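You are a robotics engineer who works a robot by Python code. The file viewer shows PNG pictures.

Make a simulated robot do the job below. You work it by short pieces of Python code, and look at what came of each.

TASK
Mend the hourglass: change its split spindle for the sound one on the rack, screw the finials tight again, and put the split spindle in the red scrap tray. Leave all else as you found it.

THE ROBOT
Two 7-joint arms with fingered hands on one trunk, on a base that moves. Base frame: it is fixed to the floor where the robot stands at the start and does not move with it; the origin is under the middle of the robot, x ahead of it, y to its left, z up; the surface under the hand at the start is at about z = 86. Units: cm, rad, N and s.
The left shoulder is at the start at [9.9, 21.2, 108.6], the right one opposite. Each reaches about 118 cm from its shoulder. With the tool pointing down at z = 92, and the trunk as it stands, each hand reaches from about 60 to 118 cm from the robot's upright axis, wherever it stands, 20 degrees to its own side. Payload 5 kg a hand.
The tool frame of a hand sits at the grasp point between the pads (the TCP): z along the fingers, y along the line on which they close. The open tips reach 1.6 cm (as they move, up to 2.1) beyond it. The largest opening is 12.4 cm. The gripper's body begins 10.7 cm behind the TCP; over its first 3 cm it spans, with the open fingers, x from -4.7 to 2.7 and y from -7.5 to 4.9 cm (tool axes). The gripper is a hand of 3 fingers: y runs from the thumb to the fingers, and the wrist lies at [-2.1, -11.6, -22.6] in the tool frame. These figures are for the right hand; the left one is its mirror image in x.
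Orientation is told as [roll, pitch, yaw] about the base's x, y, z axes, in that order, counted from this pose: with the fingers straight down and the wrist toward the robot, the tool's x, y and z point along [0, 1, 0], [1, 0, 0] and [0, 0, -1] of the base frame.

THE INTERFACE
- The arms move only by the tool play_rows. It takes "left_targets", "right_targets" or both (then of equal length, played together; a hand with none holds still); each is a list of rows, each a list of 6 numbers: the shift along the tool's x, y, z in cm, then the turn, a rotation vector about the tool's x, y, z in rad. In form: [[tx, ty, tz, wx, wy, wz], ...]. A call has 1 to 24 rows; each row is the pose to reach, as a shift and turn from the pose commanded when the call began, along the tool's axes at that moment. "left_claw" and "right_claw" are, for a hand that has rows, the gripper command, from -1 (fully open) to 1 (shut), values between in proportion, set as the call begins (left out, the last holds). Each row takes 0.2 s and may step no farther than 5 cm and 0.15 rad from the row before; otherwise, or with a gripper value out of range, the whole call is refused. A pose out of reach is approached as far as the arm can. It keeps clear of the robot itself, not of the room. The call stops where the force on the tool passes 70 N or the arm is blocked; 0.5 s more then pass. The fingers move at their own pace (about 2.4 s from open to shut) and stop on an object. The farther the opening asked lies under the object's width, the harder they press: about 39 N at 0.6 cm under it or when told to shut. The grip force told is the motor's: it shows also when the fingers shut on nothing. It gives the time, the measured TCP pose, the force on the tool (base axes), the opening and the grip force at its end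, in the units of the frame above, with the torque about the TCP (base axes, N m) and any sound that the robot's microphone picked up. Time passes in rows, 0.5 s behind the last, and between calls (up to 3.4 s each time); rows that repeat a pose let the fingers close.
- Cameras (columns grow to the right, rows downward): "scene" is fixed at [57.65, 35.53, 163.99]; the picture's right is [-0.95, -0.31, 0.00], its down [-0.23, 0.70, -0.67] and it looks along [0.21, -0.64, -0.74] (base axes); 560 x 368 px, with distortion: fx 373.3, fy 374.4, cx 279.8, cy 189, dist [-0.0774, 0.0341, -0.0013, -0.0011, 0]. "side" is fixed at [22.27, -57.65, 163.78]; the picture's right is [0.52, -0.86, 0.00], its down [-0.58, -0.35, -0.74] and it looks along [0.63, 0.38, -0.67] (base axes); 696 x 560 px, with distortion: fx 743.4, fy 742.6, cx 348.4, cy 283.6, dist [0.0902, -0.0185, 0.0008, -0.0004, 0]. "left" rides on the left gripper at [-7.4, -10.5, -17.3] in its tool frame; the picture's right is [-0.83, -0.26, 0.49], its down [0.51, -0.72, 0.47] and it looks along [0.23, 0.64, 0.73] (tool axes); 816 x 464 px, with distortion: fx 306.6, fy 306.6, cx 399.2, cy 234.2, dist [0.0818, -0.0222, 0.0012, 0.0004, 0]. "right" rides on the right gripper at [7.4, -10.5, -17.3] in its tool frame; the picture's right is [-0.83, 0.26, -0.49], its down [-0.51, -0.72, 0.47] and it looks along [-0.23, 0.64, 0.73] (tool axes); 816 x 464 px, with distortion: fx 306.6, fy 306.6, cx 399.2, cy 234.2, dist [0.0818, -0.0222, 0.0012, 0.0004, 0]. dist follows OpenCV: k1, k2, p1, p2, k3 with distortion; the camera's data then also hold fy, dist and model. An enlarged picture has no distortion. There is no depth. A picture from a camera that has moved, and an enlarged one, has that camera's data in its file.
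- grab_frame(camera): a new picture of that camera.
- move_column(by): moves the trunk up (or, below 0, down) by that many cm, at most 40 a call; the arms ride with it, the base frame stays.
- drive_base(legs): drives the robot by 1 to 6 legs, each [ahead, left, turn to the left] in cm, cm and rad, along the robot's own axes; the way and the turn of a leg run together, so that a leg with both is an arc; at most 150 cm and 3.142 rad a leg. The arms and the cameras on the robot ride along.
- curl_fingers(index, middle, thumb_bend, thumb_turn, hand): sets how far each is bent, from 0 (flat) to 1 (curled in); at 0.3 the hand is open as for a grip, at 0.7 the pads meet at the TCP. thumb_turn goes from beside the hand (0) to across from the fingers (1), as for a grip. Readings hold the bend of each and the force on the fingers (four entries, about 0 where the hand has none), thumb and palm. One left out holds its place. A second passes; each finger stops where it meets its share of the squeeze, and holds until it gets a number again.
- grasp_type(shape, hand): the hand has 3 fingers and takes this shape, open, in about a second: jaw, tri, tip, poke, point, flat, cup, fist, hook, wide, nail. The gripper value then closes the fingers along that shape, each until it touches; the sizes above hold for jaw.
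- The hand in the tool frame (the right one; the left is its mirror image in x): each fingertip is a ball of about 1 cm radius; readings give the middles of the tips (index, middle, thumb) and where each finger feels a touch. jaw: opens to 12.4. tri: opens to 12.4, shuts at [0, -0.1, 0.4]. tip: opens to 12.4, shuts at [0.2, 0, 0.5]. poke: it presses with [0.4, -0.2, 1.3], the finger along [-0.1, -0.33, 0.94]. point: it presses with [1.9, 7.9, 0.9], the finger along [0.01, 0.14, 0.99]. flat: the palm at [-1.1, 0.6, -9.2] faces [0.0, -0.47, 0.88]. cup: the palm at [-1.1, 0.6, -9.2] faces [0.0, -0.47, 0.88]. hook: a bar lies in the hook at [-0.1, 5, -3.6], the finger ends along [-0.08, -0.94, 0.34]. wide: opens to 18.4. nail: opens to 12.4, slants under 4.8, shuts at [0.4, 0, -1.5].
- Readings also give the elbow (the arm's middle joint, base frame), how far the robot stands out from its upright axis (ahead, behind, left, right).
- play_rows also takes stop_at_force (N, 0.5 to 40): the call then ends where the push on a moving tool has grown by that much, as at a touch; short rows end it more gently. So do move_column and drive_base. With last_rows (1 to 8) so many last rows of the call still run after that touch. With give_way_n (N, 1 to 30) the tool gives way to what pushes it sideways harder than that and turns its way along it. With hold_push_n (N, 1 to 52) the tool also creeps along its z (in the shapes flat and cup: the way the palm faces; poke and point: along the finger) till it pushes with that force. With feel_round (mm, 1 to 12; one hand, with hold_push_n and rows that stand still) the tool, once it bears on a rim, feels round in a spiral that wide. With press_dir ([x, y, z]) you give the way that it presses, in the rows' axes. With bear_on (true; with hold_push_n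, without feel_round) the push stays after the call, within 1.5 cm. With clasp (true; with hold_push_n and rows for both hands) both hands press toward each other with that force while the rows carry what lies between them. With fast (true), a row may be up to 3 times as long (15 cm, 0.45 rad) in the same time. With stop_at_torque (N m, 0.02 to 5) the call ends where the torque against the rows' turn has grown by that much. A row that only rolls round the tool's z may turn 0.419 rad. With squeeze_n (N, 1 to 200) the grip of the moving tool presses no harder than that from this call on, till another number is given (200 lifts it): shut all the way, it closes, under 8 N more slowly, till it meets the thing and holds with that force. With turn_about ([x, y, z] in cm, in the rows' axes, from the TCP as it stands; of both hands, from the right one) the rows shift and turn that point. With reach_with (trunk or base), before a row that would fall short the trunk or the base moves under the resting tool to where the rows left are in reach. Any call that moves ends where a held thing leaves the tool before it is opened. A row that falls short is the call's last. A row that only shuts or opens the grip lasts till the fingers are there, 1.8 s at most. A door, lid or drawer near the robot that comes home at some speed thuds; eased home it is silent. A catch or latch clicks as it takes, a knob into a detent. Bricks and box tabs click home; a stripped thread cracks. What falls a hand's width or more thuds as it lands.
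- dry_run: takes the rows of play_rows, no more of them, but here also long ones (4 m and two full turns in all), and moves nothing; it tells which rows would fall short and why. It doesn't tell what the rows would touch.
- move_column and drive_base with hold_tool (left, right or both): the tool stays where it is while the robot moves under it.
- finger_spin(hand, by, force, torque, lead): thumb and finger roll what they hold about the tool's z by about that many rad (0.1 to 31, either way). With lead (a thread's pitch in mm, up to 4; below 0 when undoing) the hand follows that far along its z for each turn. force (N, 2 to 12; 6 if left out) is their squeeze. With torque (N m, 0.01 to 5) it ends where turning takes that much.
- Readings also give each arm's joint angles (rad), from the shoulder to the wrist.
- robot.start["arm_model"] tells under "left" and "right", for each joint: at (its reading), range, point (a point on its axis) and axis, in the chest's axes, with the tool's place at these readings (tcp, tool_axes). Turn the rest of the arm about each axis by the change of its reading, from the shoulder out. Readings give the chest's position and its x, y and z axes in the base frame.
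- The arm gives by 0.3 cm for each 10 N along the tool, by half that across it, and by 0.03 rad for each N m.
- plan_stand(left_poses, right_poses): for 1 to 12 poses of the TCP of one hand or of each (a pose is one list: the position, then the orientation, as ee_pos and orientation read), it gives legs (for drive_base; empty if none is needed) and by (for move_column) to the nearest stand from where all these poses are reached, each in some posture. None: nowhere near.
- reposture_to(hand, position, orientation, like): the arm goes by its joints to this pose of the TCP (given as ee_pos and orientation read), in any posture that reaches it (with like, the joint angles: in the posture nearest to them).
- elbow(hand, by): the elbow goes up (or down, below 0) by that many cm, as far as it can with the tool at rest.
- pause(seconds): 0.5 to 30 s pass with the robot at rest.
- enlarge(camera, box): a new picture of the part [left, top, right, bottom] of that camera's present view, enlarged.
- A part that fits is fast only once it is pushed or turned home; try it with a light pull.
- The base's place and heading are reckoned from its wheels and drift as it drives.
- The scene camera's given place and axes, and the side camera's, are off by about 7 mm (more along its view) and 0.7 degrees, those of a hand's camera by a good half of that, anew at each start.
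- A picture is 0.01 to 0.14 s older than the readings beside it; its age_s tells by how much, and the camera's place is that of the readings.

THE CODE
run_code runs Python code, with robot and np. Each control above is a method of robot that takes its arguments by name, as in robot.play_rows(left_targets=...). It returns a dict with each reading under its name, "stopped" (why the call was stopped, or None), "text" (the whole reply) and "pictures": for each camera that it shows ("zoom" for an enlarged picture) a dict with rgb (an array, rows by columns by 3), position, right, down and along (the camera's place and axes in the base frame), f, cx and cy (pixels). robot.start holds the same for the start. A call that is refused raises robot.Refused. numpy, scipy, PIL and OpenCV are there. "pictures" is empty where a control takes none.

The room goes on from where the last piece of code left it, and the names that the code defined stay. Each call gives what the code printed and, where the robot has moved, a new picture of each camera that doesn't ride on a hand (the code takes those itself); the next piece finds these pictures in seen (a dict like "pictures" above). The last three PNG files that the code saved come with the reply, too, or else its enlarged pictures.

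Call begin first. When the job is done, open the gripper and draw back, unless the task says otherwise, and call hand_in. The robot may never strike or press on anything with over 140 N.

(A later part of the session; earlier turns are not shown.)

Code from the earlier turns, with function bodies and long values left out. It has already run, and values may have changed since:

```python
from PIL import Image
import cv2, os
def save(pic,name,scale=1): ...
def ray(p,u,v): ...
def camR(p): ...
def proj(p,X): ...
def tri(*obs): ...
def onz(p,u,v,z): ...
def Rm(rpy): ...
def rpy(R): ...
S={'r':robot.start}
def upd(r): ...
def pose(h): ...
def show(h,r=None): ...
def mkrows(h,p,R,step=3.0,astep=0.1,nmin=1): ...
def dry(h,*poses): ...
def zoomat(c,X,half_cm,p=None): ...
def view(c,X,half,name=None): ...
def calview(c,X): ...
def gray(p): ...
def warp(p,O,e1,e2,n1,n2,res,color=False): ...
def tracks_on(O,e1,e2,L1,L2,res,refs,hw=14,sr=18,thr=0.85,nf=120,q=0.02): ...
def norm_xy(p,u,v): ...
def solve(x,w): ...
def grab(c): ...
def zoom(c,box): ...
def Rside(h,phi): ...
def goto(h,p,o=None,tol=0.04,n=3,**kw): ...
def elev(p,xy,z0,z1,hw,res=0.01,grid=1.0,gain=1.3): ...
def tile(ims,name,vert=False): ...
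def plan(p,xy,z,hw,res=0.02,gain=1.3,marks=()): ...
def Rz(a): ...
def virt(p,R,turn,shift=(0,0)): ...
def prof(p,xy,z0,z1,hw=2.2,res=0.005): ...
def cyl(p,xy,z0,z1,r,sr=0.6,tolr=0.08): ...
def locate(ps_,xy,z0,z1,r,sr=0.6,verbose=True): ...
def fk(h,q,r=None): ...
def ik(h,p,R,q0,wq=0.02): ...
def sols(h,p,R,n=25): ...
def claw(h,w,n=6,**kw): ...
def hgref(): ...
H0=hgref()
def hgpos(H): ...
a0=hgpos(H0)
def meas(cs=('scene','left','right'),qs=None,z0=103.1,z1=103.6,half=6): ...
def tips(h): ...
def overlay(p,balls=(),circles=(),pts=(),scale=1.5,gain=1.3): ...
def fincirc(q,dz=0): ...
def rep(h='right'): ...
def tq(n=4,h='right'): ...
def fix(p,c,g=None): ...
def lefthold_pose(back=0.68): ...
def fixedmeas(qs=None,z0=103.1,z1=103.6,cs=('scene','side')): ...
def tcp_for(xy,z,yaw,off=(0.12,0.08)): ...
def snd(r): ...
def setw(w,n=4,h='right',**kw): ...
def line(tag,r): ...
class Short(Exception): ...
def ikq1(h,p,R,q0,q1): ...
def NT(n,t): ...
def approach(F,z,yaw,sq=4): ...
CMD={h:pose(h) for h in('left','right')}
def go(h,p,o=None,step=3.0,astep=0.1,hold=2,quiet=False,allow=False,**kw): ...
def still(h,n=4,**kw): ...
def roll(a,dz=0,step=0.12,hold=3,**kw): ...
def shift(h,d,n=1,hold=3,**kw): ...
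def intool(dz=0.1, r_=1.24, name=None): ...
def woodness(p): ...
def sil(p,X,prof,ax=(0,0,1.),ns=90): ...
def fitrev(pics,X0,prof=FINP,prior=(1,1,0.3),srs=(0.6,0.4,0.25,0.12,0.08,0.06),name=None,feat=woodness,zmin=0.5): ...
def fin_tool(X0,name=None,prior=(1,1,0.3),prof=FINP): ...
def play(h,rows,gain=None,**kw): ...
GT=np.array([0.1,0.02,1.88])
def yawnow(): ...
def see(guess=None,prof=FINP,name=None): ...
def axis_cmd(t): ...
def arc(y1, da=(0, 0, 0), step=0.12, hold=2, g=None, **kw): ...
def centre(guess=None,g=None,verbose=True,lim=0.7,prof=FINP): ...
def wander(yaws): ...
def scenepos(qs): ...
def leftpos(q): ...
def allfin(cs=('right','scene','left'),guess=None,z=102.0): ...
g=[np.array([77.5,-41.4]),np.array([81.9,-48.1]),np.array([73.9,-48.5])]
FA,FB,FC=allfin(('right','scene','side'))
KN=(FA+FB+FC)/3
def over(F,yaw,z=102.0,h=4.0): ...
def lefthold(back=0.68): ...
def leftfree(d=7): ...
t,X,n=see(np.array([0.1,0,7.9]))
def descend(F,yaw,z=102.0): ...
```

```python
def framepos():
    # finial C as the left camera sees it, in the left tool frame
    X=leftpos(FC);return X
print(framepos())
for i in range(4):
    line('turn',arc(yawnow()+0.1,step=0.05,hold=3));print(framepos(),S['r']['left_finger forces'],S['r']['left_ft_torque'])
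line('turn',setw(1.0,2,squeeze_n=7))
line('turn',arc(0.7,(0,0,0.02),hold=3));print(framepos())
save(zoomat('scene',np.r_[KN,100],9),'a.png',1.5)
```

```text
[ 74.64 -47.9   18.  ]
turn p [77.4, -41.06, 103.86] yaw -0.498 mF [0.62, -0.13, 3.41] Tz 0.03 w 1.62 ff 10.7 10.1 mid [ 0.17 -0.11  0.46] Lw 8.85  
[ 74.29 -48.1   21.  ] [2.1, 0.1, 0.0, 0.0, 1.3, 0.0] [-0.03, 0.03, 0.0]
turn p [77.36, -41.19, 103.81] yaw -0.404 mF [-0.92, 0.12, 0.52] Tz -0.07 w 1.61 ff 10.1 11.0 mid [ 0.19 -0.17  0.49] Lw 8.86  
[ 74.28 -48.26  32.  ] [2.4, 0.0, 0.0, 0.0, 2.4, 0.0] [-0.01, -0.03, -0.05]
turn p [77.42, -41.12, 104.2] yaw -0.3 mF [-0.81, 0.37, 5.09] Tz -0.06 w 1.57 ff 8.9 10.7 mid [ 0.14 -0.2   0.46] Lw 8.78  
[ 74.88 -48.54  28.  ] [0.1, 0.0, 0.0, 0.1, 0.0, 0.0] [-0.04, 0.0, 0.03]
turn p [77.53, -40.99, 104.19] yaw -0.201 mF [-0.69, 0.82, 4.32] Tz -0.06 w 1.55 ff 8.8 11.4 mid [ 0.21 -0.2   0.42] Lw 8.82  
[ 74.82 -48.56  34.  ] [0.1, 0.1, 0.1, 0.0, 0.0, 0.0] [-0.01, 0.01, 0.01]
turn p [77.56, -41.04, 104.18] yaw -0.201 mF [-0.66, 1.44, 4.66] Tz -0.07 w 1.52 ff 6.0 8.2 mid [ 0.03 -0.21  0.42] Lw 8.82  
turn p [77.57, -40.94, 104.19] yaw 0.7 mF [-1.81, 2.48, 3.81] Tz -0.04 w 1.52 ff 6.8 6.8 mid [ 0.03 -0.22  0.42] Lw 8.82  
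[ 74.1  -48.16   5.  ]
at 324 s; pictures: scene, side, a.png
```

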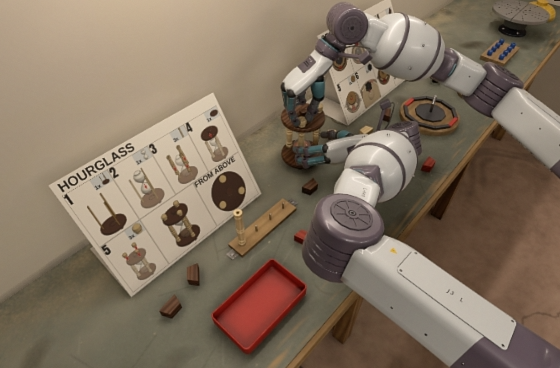

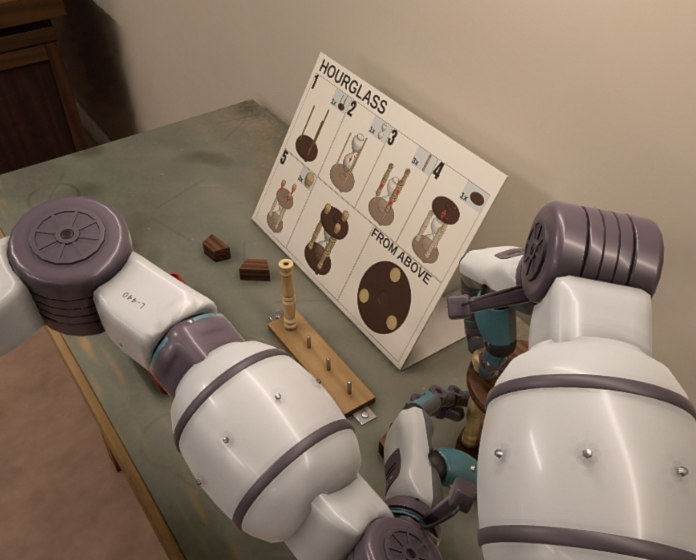

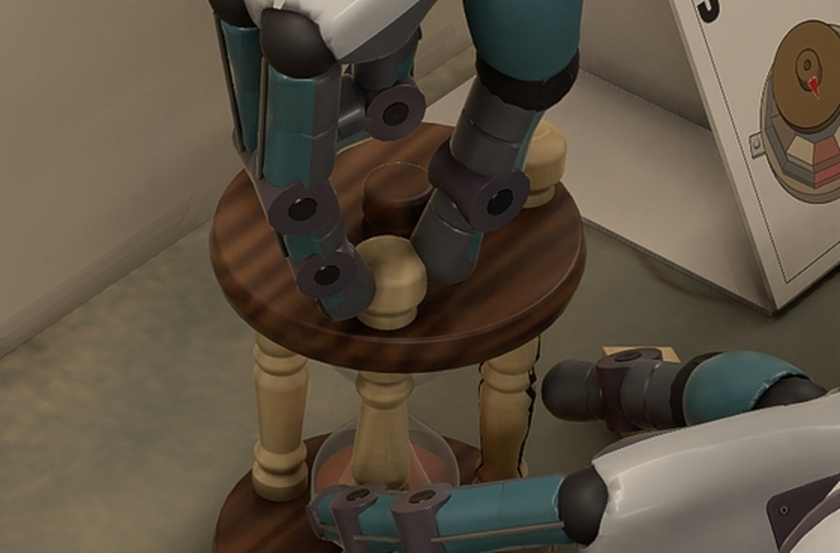

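```python
upd(robot.pause(seconds=1));line('now',S['r']);show('left')
P=[zoomat(c,[78.5,-45.5,95],12) for c in ('scene','left')]
tile([elev(p,[78.7,-45.5],83,107,9,0.028) for p in P],'a.png')
save(grab('left'),'b.png',1.4);save(grab('right'),'c.png',1.4)
```

```text
now p [77.56, -40.95, 104.19] yaw 0.7 mF [-1.32, 2.09, 3.67] Tz -0.01 w 1.52 ff 6.8 6.8 mid [ 0.02 -0.21  0.45] Lw 8.82  
left t 324.9 pos [75.04, -43.99, 94.09] ori [-1.136, 0.002, 1.068] F [-0.6, 0.4, 0.1] T [0.0, -0.04, -0.02] w 8.82 gf 0.1 ff [0.1, 0.1, 0.0, 0.0, 0.0, 0.0] stop None
at 325 s; pictures: scene, side, a.png, b.png, c.png
```

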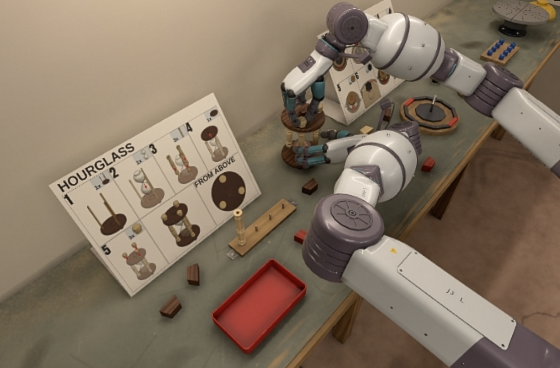

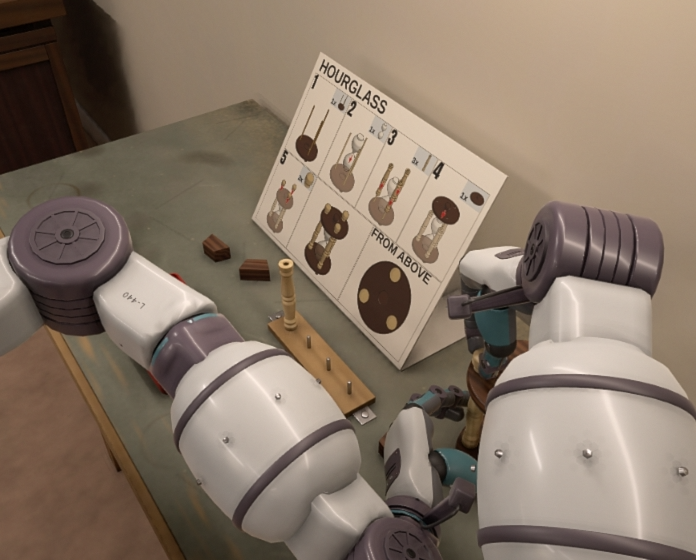

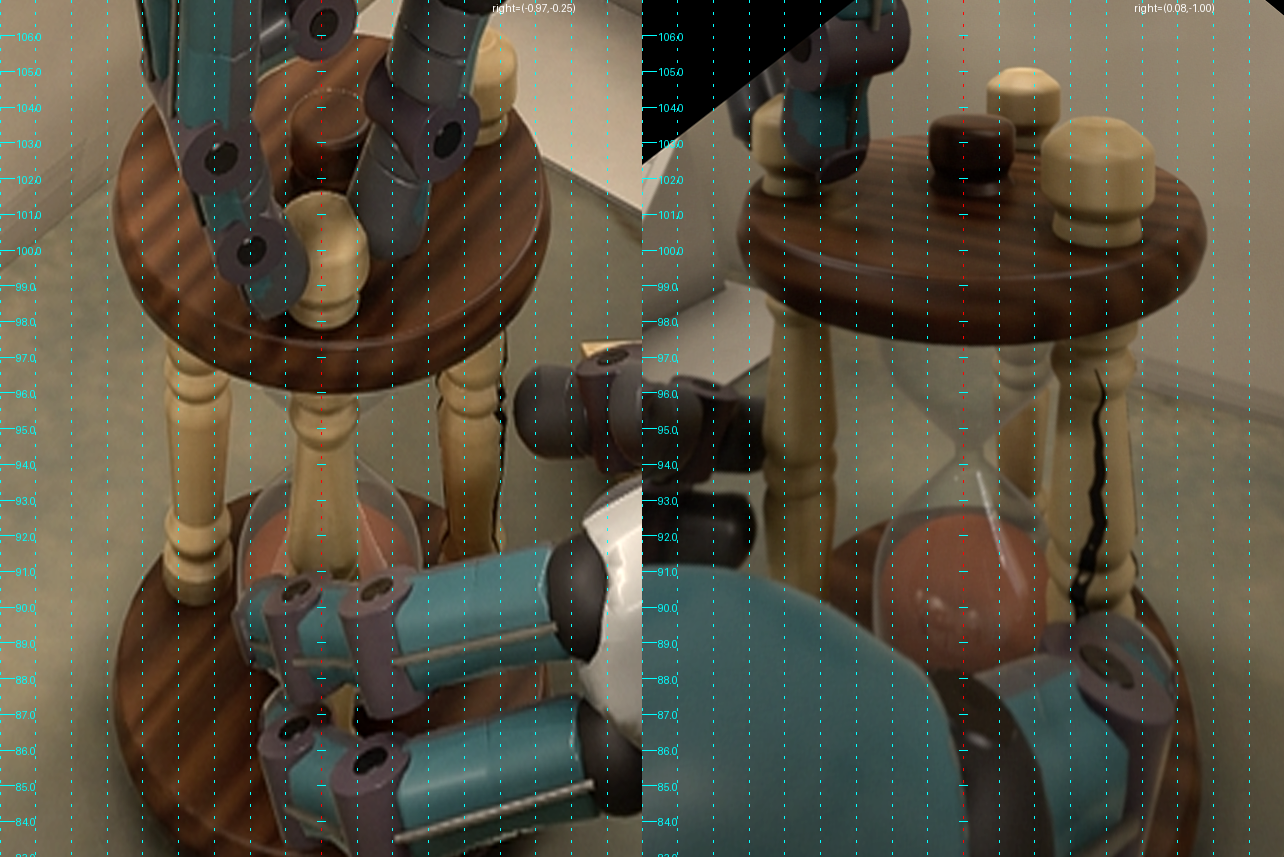

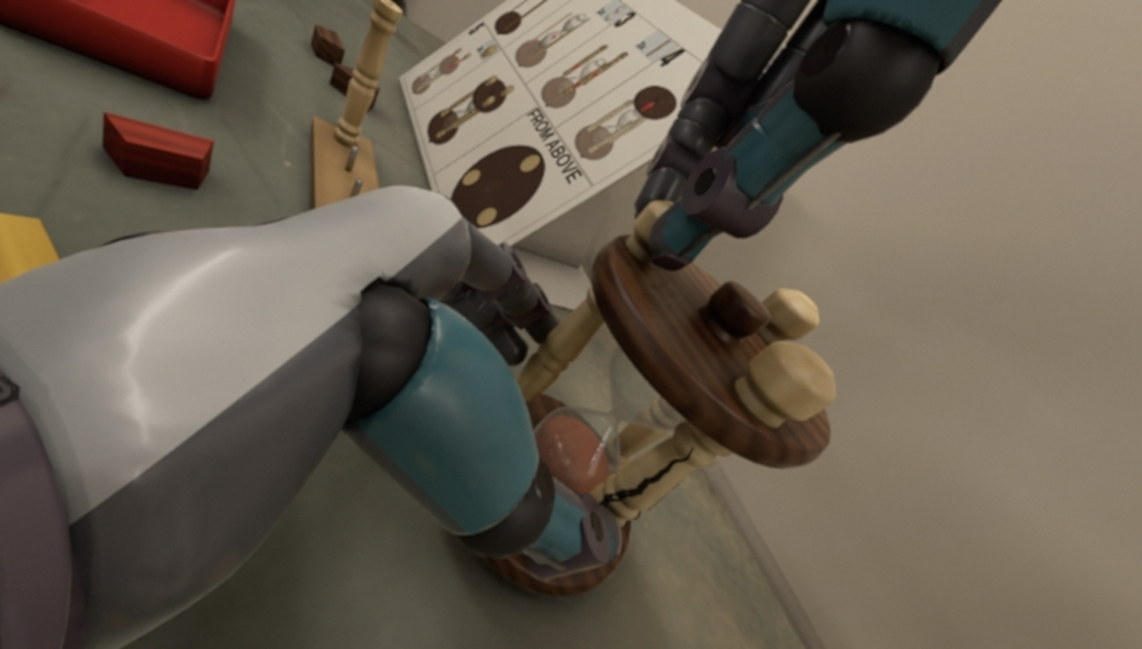

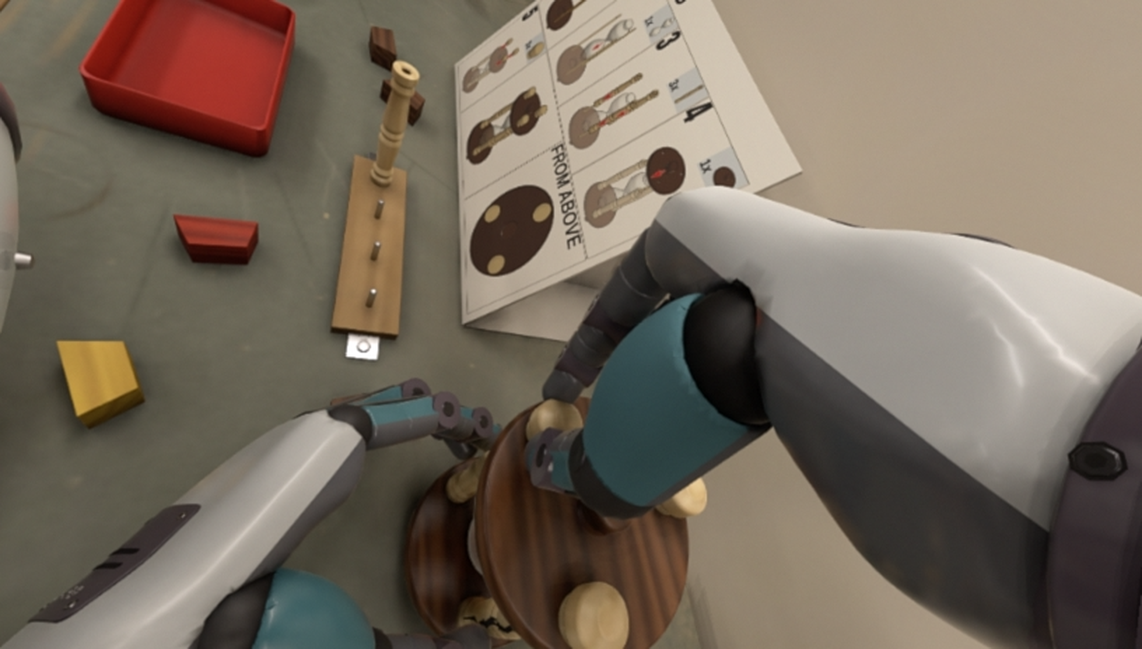

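```python
CMD['left']=pose('left')
setw(12.0,6,'left');p,R=CMD['left'];go('left',p-6*R[:,2],R,step=1.5)
for i in range(8):
    F=np.array(still('right',4)['right_mean force'])
    line('ease',S['r'])
    if np.linalg.norm(F[:2])<0.5: break
    shift('right',np.r_[0.15*F[:2]/np.linalg.norm(F[:2]),0])
line('open',setw(3.8,6))
print(see())
save(zoomat('scene',np.r_[KN,97],11),'a.png',1.5)
```

```text
left t 329.5 pos [70.44, -41.42, 96.55] ori [-1.136, 0.002, 1.068] F [0.0, -0.2, 0.6] T [0.02, -0.01, 0.02] w 11.77 gf 0.0 ff [0.0, 0.0, 0.0, 0.1, 0.1, 0.0] stop None
ease p [77.45, -41.21, 103.75] yaw 0.699 mF [-1.09, 0.59, 0.55] Tz 0.05 w 1.77 ff 3.7 3.4 mid [-0.04 -0.22  0.38] Lw 11.77  
ease p [77.44, -41.15, 103.71] yaw 0.699 mF [0.68, 1.0, -0.42] Tz 0.03 w 1.76 ff 3.9 2.7 mid [-0.04 -0.16  0.39] Lw 11.77  
ease p [77.55, -40.91, 103.78] yaw 0.699 mF [-1.17, 1.03, 0.93] Tz -0.02 w 1.76 ff 3.7 3.5 mid [ 0.02 -0.22  0.43] Lw 11.77  
ease p [77.4, -40.92, 103.84] yaw 0.699 mF [0.64, 0.14, -1.35] Tz 0.02 w 1.76 ff 3.4 2.8 mid [-0.05 -0.19  0.38] Lw 11.77  
ease p [77.44, -40.83, 103.79] yaw 0.699 mF [0.31, -1.35, -0.42] Tz -0.01 w 1.83 ff 2.3 3.2 mid [ 0.09 -0.19  0.4 ] Lw 11.77  
ease p [77.47, -40.93, 103.77] yaw 0.699 mF [-0.3, 0.11, -1.37] Tz 0.03 w 1.81 ff 3.1 3.0 mid [ 0.02 -0.22  0.36] Lw 11.77  
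open p [77.51, -40.87, 103.82] yaw 0.7 mF [-0.2, 0.02, -0.16] Tz 0.0 w 3.77 ff 0.1 0.0 mid None Lw 11.77  
(array([-0.49, -0.22,  1.84]), array([ 77.65, -41.38, 101.98]), 48)
at 342 s; pictures: scene, side, a.png
```

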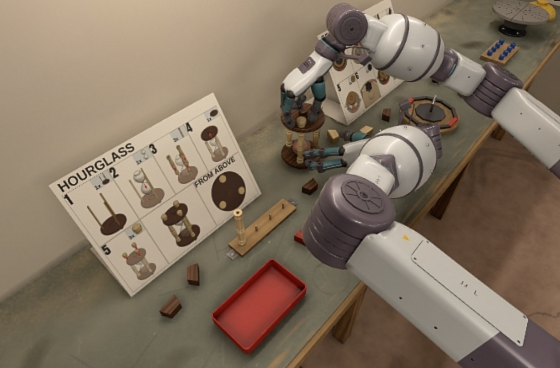

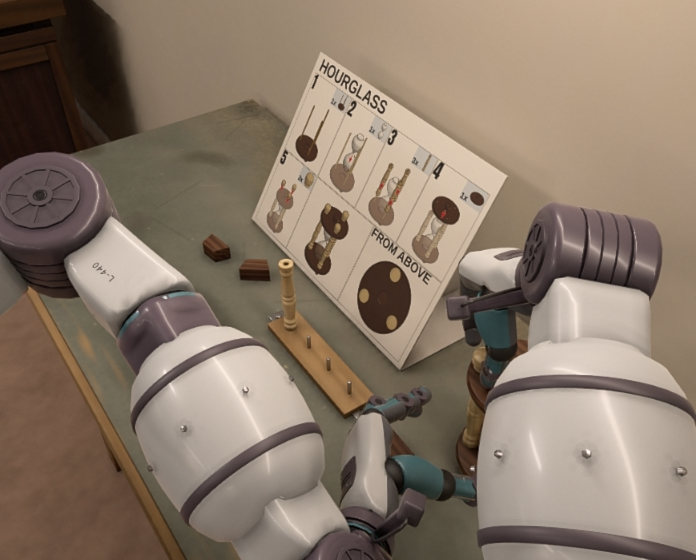

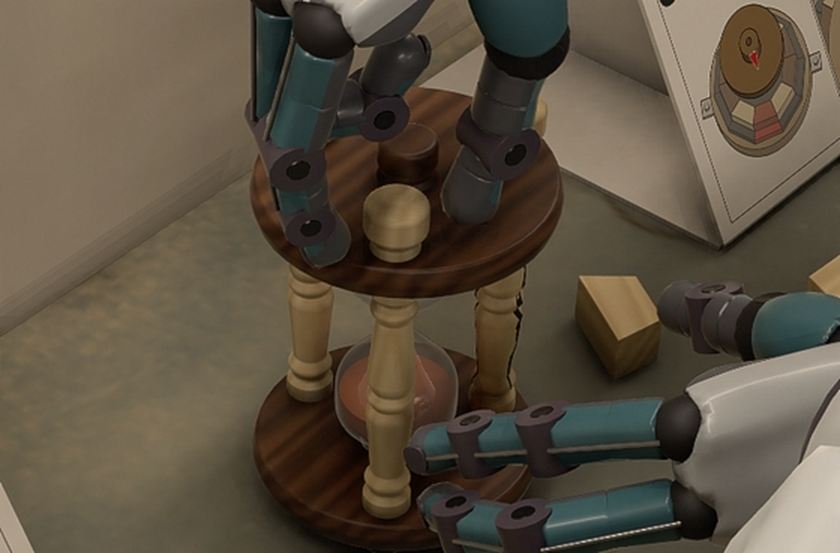

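```python
centre(np.array([-0.49,-0.22,1.84]))
arc(-0.6);centre()
FA=see()[1][:2]
g=[FA,np.array([83.0,-47.2]),np.array([75.3,-49.0])]
FA,FB,FC=allfin(('left','scene'),g);KN=(FA+FB+FC)/3
def radial(F): d=F-KN;return np.arctan2(d[1],d[0])
print([radial(F) for F in (FA,FB,FC)])
LOG=[]
def stroke(y0,y1,dz,sq=6,pull=False,watch=None):
    t,X=centre(verbose=False)
    r=setw(1.0,7,squeeze_n=sq);F0=r['right_mean force']
    r=arc(y1,(0,0,dz),hold=4);F1=r.get('right_mean force');tz=r['right_ft_torque'][2]
    if r['bad']: raise Short('turn')
    out=dict(X=X,F0=F0,F1=F1,tz=tz)
    if pull:
        r=shift('right',[0,0,0.15],hold=5);out['Fp']=r['right_mean force']
        if r['right_mean force'][2]>-0.7:
            r=shift('right',[0,0,0.15],hold=5);out['Fp2']=r['right_mean force']
            if r['right_mean force'][2]>-0.7: print(out,'FREE?');return 'free'
            shift('right',[0,0,-0.15],hold=2)
        shift('right',[0,0,-0.15],hold=2)
    setw(3.7,4);arc(y0)
    if watch is not None: out['watch']=leftpos(watch)
    print(out);LOG.append(out)
```

```text
seen [-0.48 -0.23  1.81] [ 77.63 -41.38 102.01] 47
 seen [ 0.25 -0.23  1.95] [ 77.55 -41.3  101.96] 61
[ 77.71 -41.22 102.01] 49
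[ 82.89 -47.39 102.06] 50
[ 75.05 -48.84 102.03] 43
sides [8.07, 8.05, 7.97]
[np.float64(1.7515149089088498), np.float64(-0.3478051096250651), np.float64(-2.4284104360764918)]
at 346 s; pictures: scene, side, 554_zoom.png, 556_zoom.png, 558_zoom.png
```

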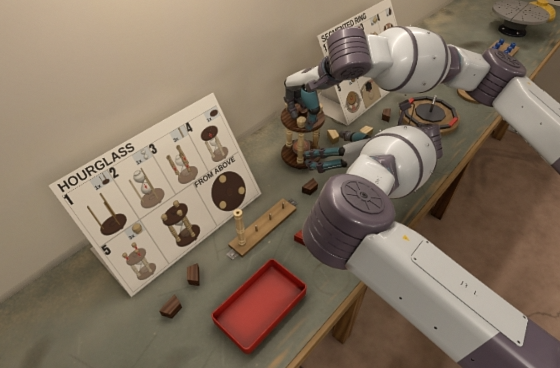

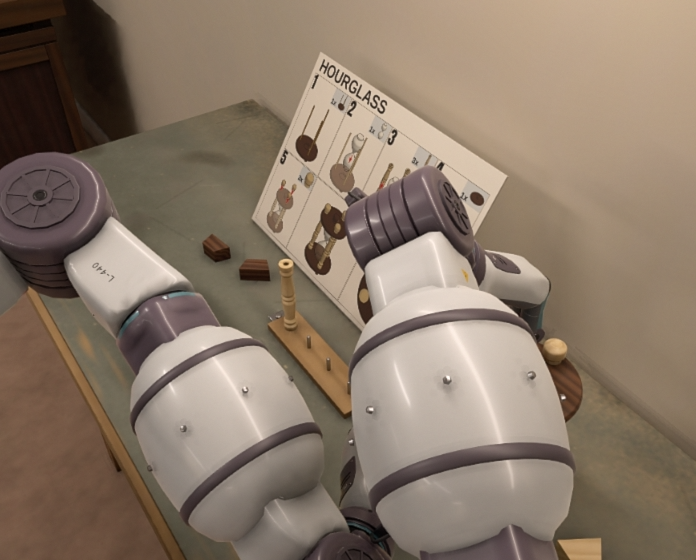

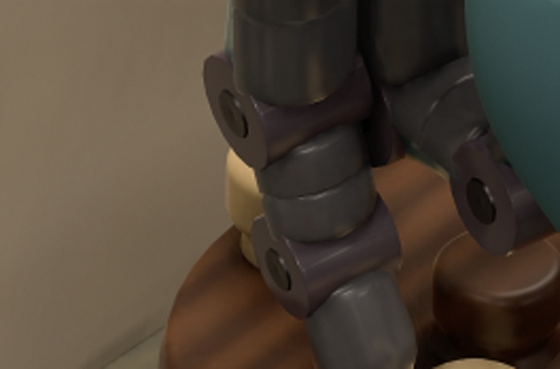

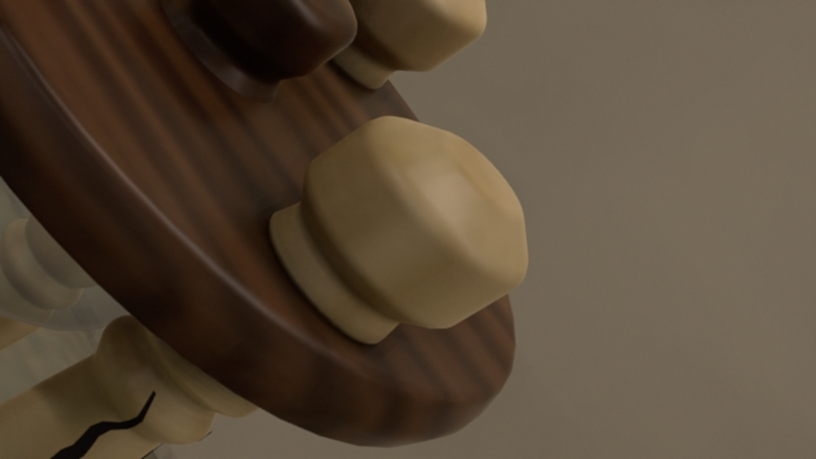

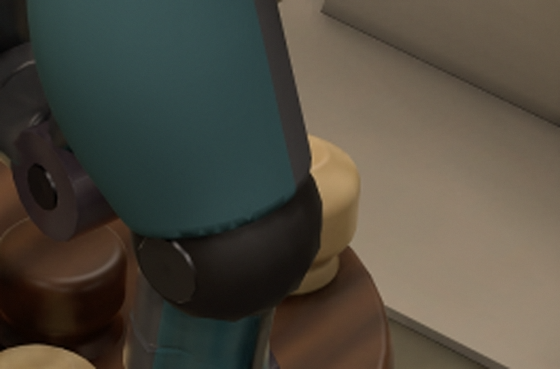

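```python
tg=radial(FA)-np.pi/2;print(tg)
y0,y1=tg-0.8,tg+0.8
arc(y0)
for i in range(3):
    if stroke(y0,y1,0.03,pull=True,watch=FC)=='free': break
print(see())
save(zoomat('left',np.r_[FA,103],3),'a.png');save(zoomat('scene',np.r_[KN,100],9),'b.png',1.5)
```

```text
0.1807185821139532
{'X': array([ 77.5 , -41.31, 101.88]), 'F0': [0.38, -0.92, 0.19], 'F1': [-0.39, 0.88, 0.16], 'tz': -0.05, 'Fp': [-0.42, -0.37, -2.21], 'watch': array([ 76.07, -48.94,  29.  ])}
{'X': array([ 77.16, -41.15, 101.97]), 'F0': [0.57, -0.39, 0.15], 'F1': [0.47, -0.38, 0.29], 'tz': 0.04, 'Fp': [0.9, -0.51, -0.65], 'Fp2': [0.47, -0.97, -0.68]} FREE?
(array([-0.14,  0.51,  1.84]), array([ 77.65, -40.98, 102.21]), 9)
at 371 s; pictures: scene, side, a.png, b.png
```

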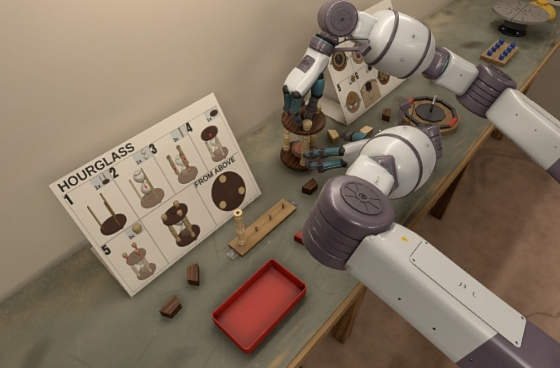

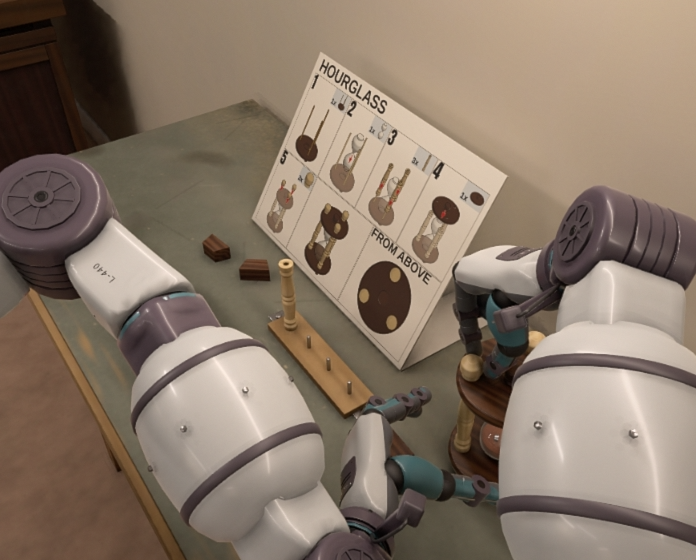

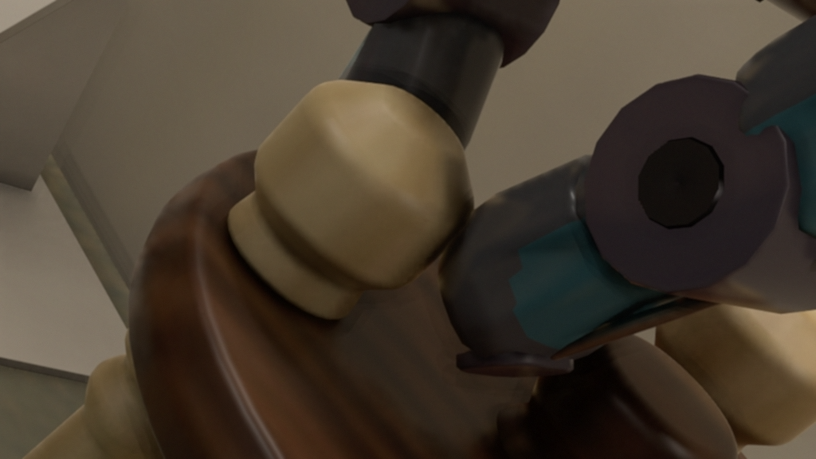

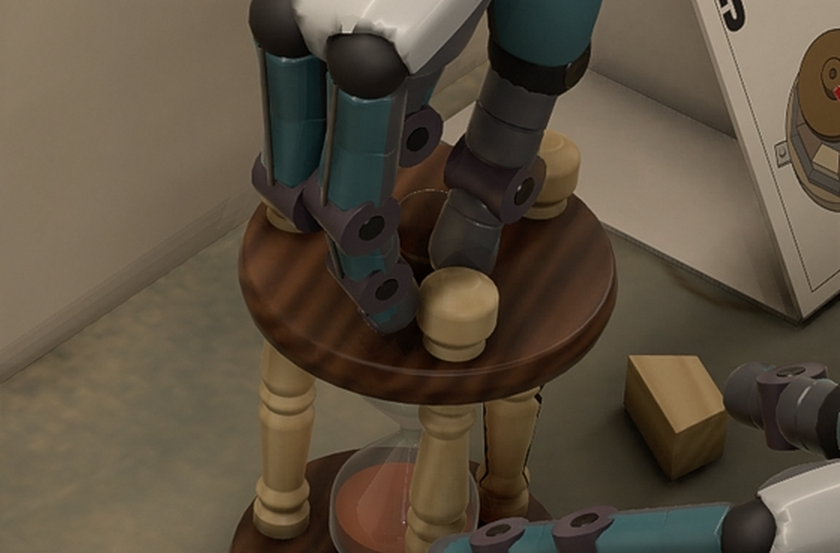

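```python
setw(4.2,4);shift('right',[0,0,4],n=3)
go('right',[70,-58,116],[0,0,0.7])
save(zoomat('scene',np.r_[KN,100],9),'b.png',1.5)
zsd=zoom('side',[440,325,610,462]);save(zsd,'a.png')
```

```text
right t 376.4 pos [69.94, -57.99, 115.71] ori [0.005, -0.001, 0.702] F [0.7, 0.0, 0.5] T [0.04, -0.04, 0.0] w 4.04 gf 0.2 ff [0.0, 0.0, 0.1, 0.0, 0.0, 0.0] stop None
at 376 s; pictures: scene, side, b.png, a.png
```

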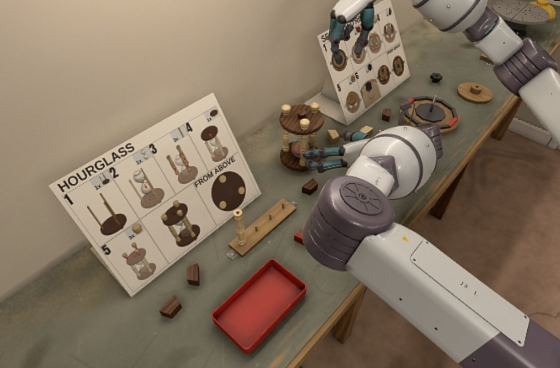

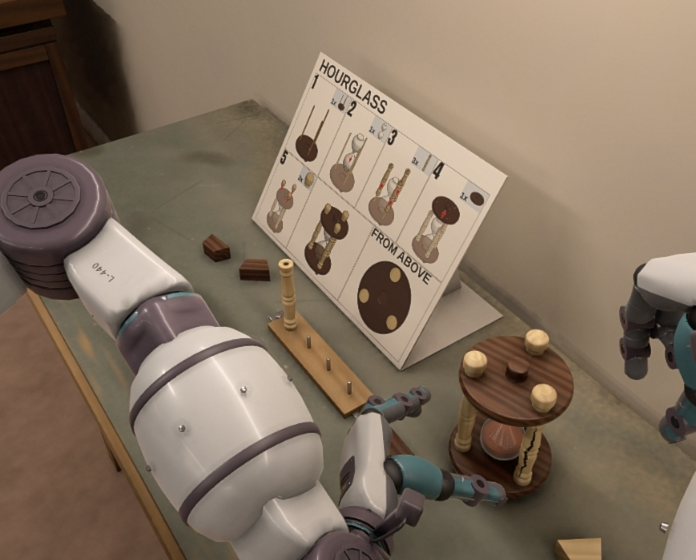

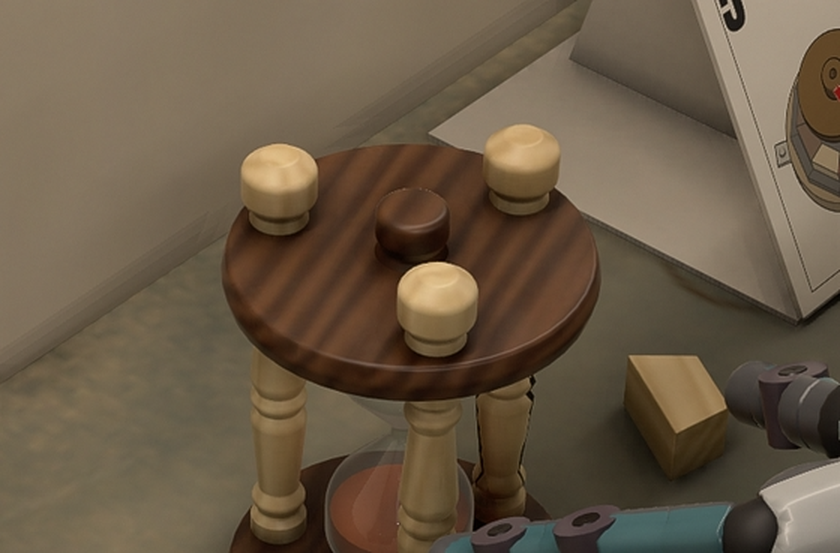

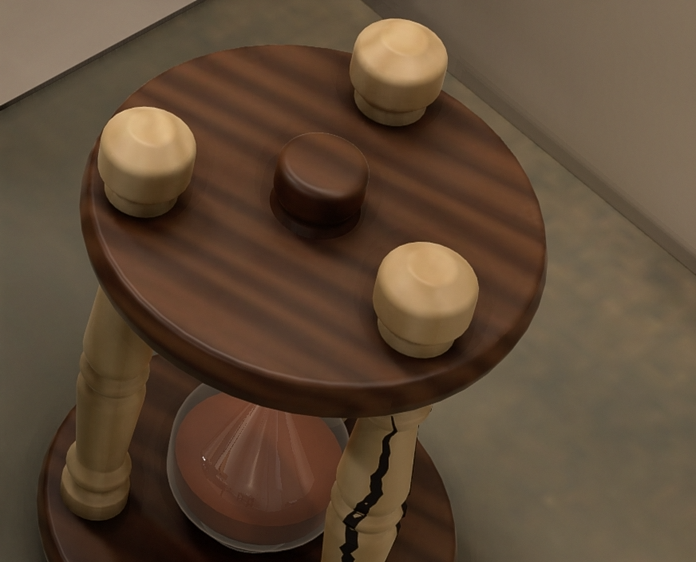

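```python
g=[onz(zsd,147,135,104.2)[:2],onz(zsd,398,48,104.2)[:2],onz(zsd,426,274,104.2)[:2]]
FA,FB,FC=allfin(('right','scene','side'),g);KN=(FA+FB+FC)/3
def fintex(p,X,ang=0,n=120):
    a,b=np.meshgrid(np.linspace(-1.15,1.15,n),np.linspace(-1.15,1.15,n));r_=np.hypot(a,b)
    z=np.interp(r_,[0,0.55,1.24],[2.45,2.45,1.9]);c,s=np.cos(ang),np.sin(ang)
    P_=np.stack([X[0]+c*a+s*b,X[1]+s*a-c*b,X[2]+z],-1).reshape(-1,3);uv=proj(p,P_).astype(np.float32)
    im=cv2.remap(np.asarray(p['rgb']).astype(np.float32),uv[:,0].reshape(n,n),uv[:,1].reshape(n,n),cv2.INTER_LINEAR)
    im=cv2.GaussianBlur(im,(0,0),2);v=np.log(im[...,2]+1)-np.log(im[...,0]+1);m=(r_<1.13)
    A=np.c_[np.ones(m.sum()),a[m],b[m]];v=v-(np.c_[np.ones(n*n),a.ravel(),b.ravel()]@np.linalg.lstsq(A,v[m],rcond=None)[0]).reshape(n,n)
    return v*m,m
def teximg(v): return Image.fromarray(np.clip(128+v/np.std(v)*45,0,255).astype(np.uint8)).resize((240,240)).convert('RGB')
def texrow(p,Fs):
    c=np.mean(Fs,0);ang=np.arctan2(*(Fs[0]-c)[::-1]);out=[]
    for q in Fs:
        X,n=fitrev([p],np.r_[q,101.9],prior=(1,1,0.002));out.append(fintex(p,X,ang)[0])
    return out
Tx0=texrow(H0['side'],[np.array(a0[i]) for i in range(3)]);Tx1=texrow(zsd,[FA,FB,FC])
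tile([tile([teximg(v) for v in T_],None) for T_ in (Tx0,Tx1)],'a.png',True)
def texrot(v0,v1):
    n=v0.shape[0];sc=[]
    for d in range(0,360,2):
        M=cv2.getRotationMatrix2D(((n-1)/2,(n-1)/2),d,1);w=cv2.warpAffine(v0,M,(n,n));sc.append((w*v1).sum()/np.sqrt((w*w).sum()*(v1*v1).sum()))
    sc=np.array(sc);i=sc.argmax();return 2*i,round(float(sc[i]),2),round(float(sc[(i+90)%180]),2)
print([texrot(a_,b_) for a_,b_ in zip(Tx0,Tx1)])
```

```text
[ 76.68 -40.79 101.9 ] 89
[ 83.24 -45.31 101.88] 85
[ 76.04 -48.74 101.83] 83
sides [7.97, 7.97, 7.98]
[(np.int64(186), 0.7, 0.19), (np.int64(340), 0.56, 0.01), (np.int64(352), 0.86, -0.45)]
at 376 s; pictures: a.png
```

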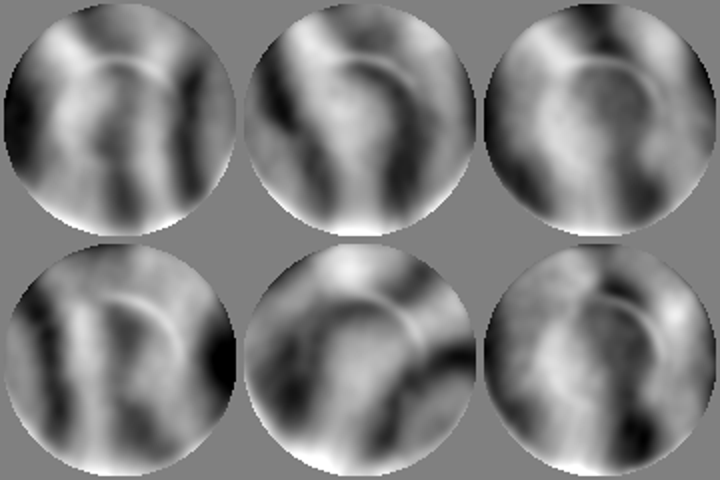

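```python
def servo(h,p,o,tol=0.07,n=3,**kw):
    R=o if np.ndim(o)==2 else Rm(o)
    r=go(h,p,R,quiet=True,**kw)
    for i in range(n):
        e=np.array(p)-pose(h)[0]
        if np.linalg.norm(e)<tol or r['stopped']: break
        r=shift(h,0.8*e,hold=3)
    print(h,'servo err',np.array(p)-pose(h)[0],rpy(pose(h)[1]).round(3).tolist(),r.get(h+'_mean force'));return r
ZP=101.9
GK=np.array([0.1,0.0,1.75])
yk=radial(FA)-np.pi/2;print(yk)
setw(3.5,4)
R=Rm([0,0,yk]);PK=np.r_[KN,ZP]-R@GK
go('right',PK+[0,0,7],R)
servo('right',PK+[0,0,2.6],R,step=1.5)
Fs=allfin(('right',));print(np.mean(Fs,0),KN)
save(zoomat('right',np.r_[KN,103],6),'a.png');save(zoomat('scene',np.r_[KN,104],6),'b.png',1.5)
```

```text
0.44327312780979167
right t 379.4 pos [78.47, -45.15, 110.88] ori [-0.007, 0.004, 0.449] F [-0.1, 0.0, -0.1] T [0.01, -0.03, -0.01] w 3.73 gf 0.1 ff [0.0, 0.0, 0.0, 0.0, 0.0, 0.1] stop None
right servo err [-0.02  0.05  0.  ] [0.001, -0.001, 0.44] [0.22, 0.11, 0.1]
[ 76.51 -40.79 101.97] 58
[ 83.2  -44.69 101.99] 12
[ 75.85 -48.71 101.94] 41
sides [7.95, 7.74, 8.37]
[ 78.52 -44.73] [ 78.66 -44.95]
at 383 s; pictures: scene, side, a.png, b.png
```

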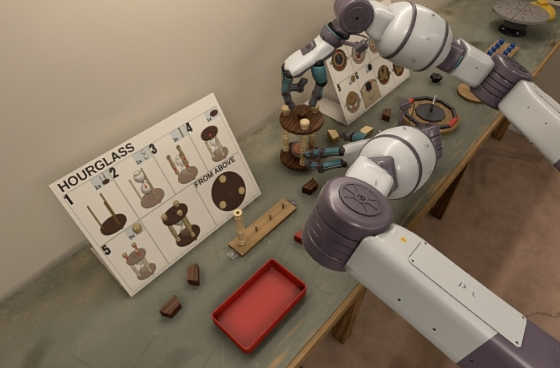

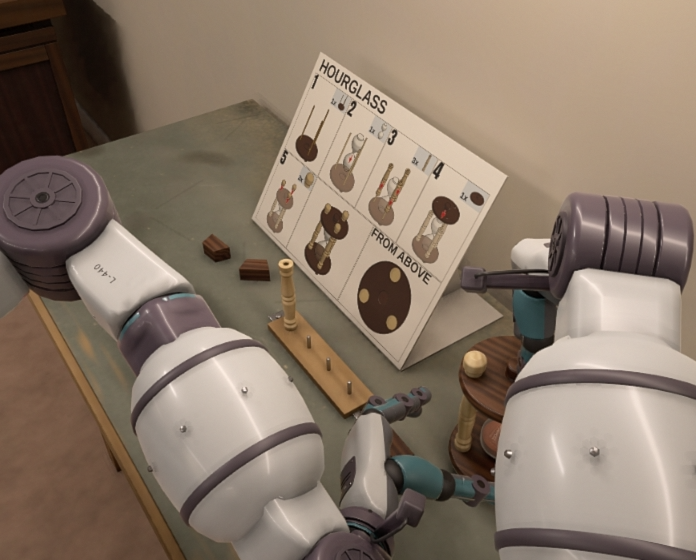

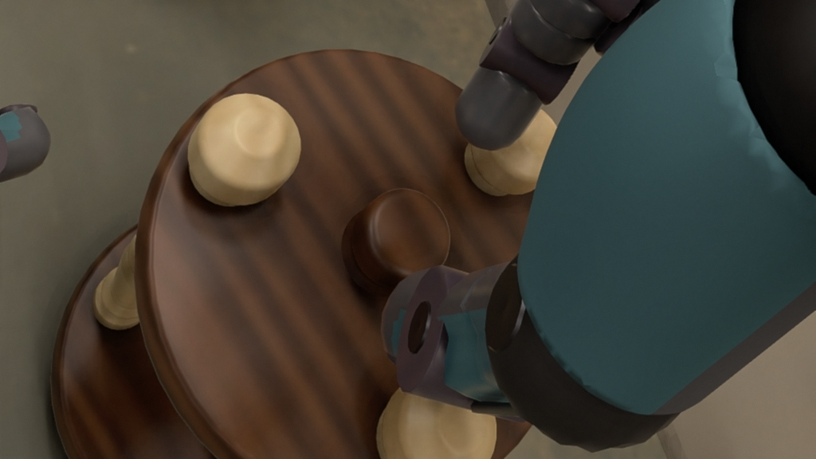

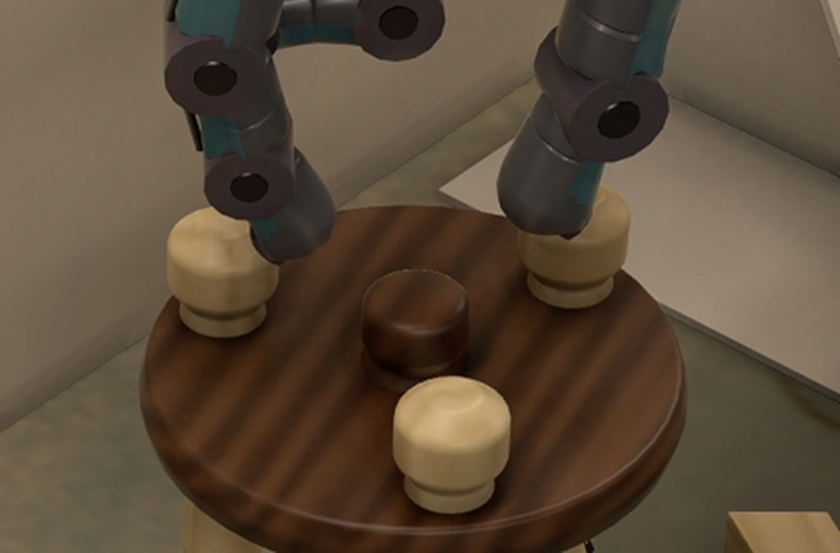

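```python
KNr=KN+[-0.18,0.01];ZP=101.98
PK=np.r_[KNr,ZP]-R@GK
setw(3.3,3)
r=go('right',PK+[0,0,0.1],R,step=0.5,stop_at_force=2.5)
servo('right',PK,R,n=2)
line('grip',setw(1.0,8,squeeze_n=5));line('grip',setw(1.0,5,squeeze_n=14))
for i in range(3): line('lift',shift('right',[0,0,0.2],n=2,hold=5))
save(zoomat('left',[78,-45,95],11),'a.png',1.3);save(zoomat('scene',[78,-45,96],12),'b.png',1.5)
```

```text
right t 385.9 pos [78.47, -45.01, 103.69] ori [0.001, -0.001, 0.44] F [-0.5, -0.3, 0.4] T [-0.04, 0.0, -0.02] w 3.49 gf 0.0 ff [0.0, 0.0, 0.1, 0.0, 0.1, 0.0] stop None
right servo err [-0.01  0.07  0.05] [0.001, -0.001, 0.44] [-0.32, 0.71, 0.08]
grip p [78.55, -45.14, 103.67] yaw 0.44 mF [0.2, -0.11, 0.16] Tz -0.01 w 2.13 ff 5.2 5.0 mid [0.19 0.05 0.41] Lw 11.77  
grip p [78.47, -45.22, 103.77] yaw 0.438 mF [0.27, -0.17, 0.0] Tz -0.04 w 1.79 ff 13.1 13.2 mid [0.15 0.02 0.45] Lw 11.77  
lift p [78.47, -45.08, 103.74] yaw 0.44 mF [0.55, -0.98, -1.82] Tz -0.05 w 1.79 ff 12.8 12.8 mid [0.15 0.02 0.4 ] Lw 11.77  
lift p [78.6, -45.14, 103.7] yaw 0.44 mF [0.06, 0.32, -5.12] Tz 0.0 w 1.79 ff 12.5 12.5 mid [0.14 0.06 0.46] Lw 11.77  
lift p [78.54, -45.08, 104.2] yaw 0.44 mF [0.01, 0.09, -5.16] Tz -0.01 w 1.64 ff 12.3 12.3 mid [0.2  0.03 0.41] Lw 11.77
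at 397 s; pictures: scene, side, a.png, b.png
```

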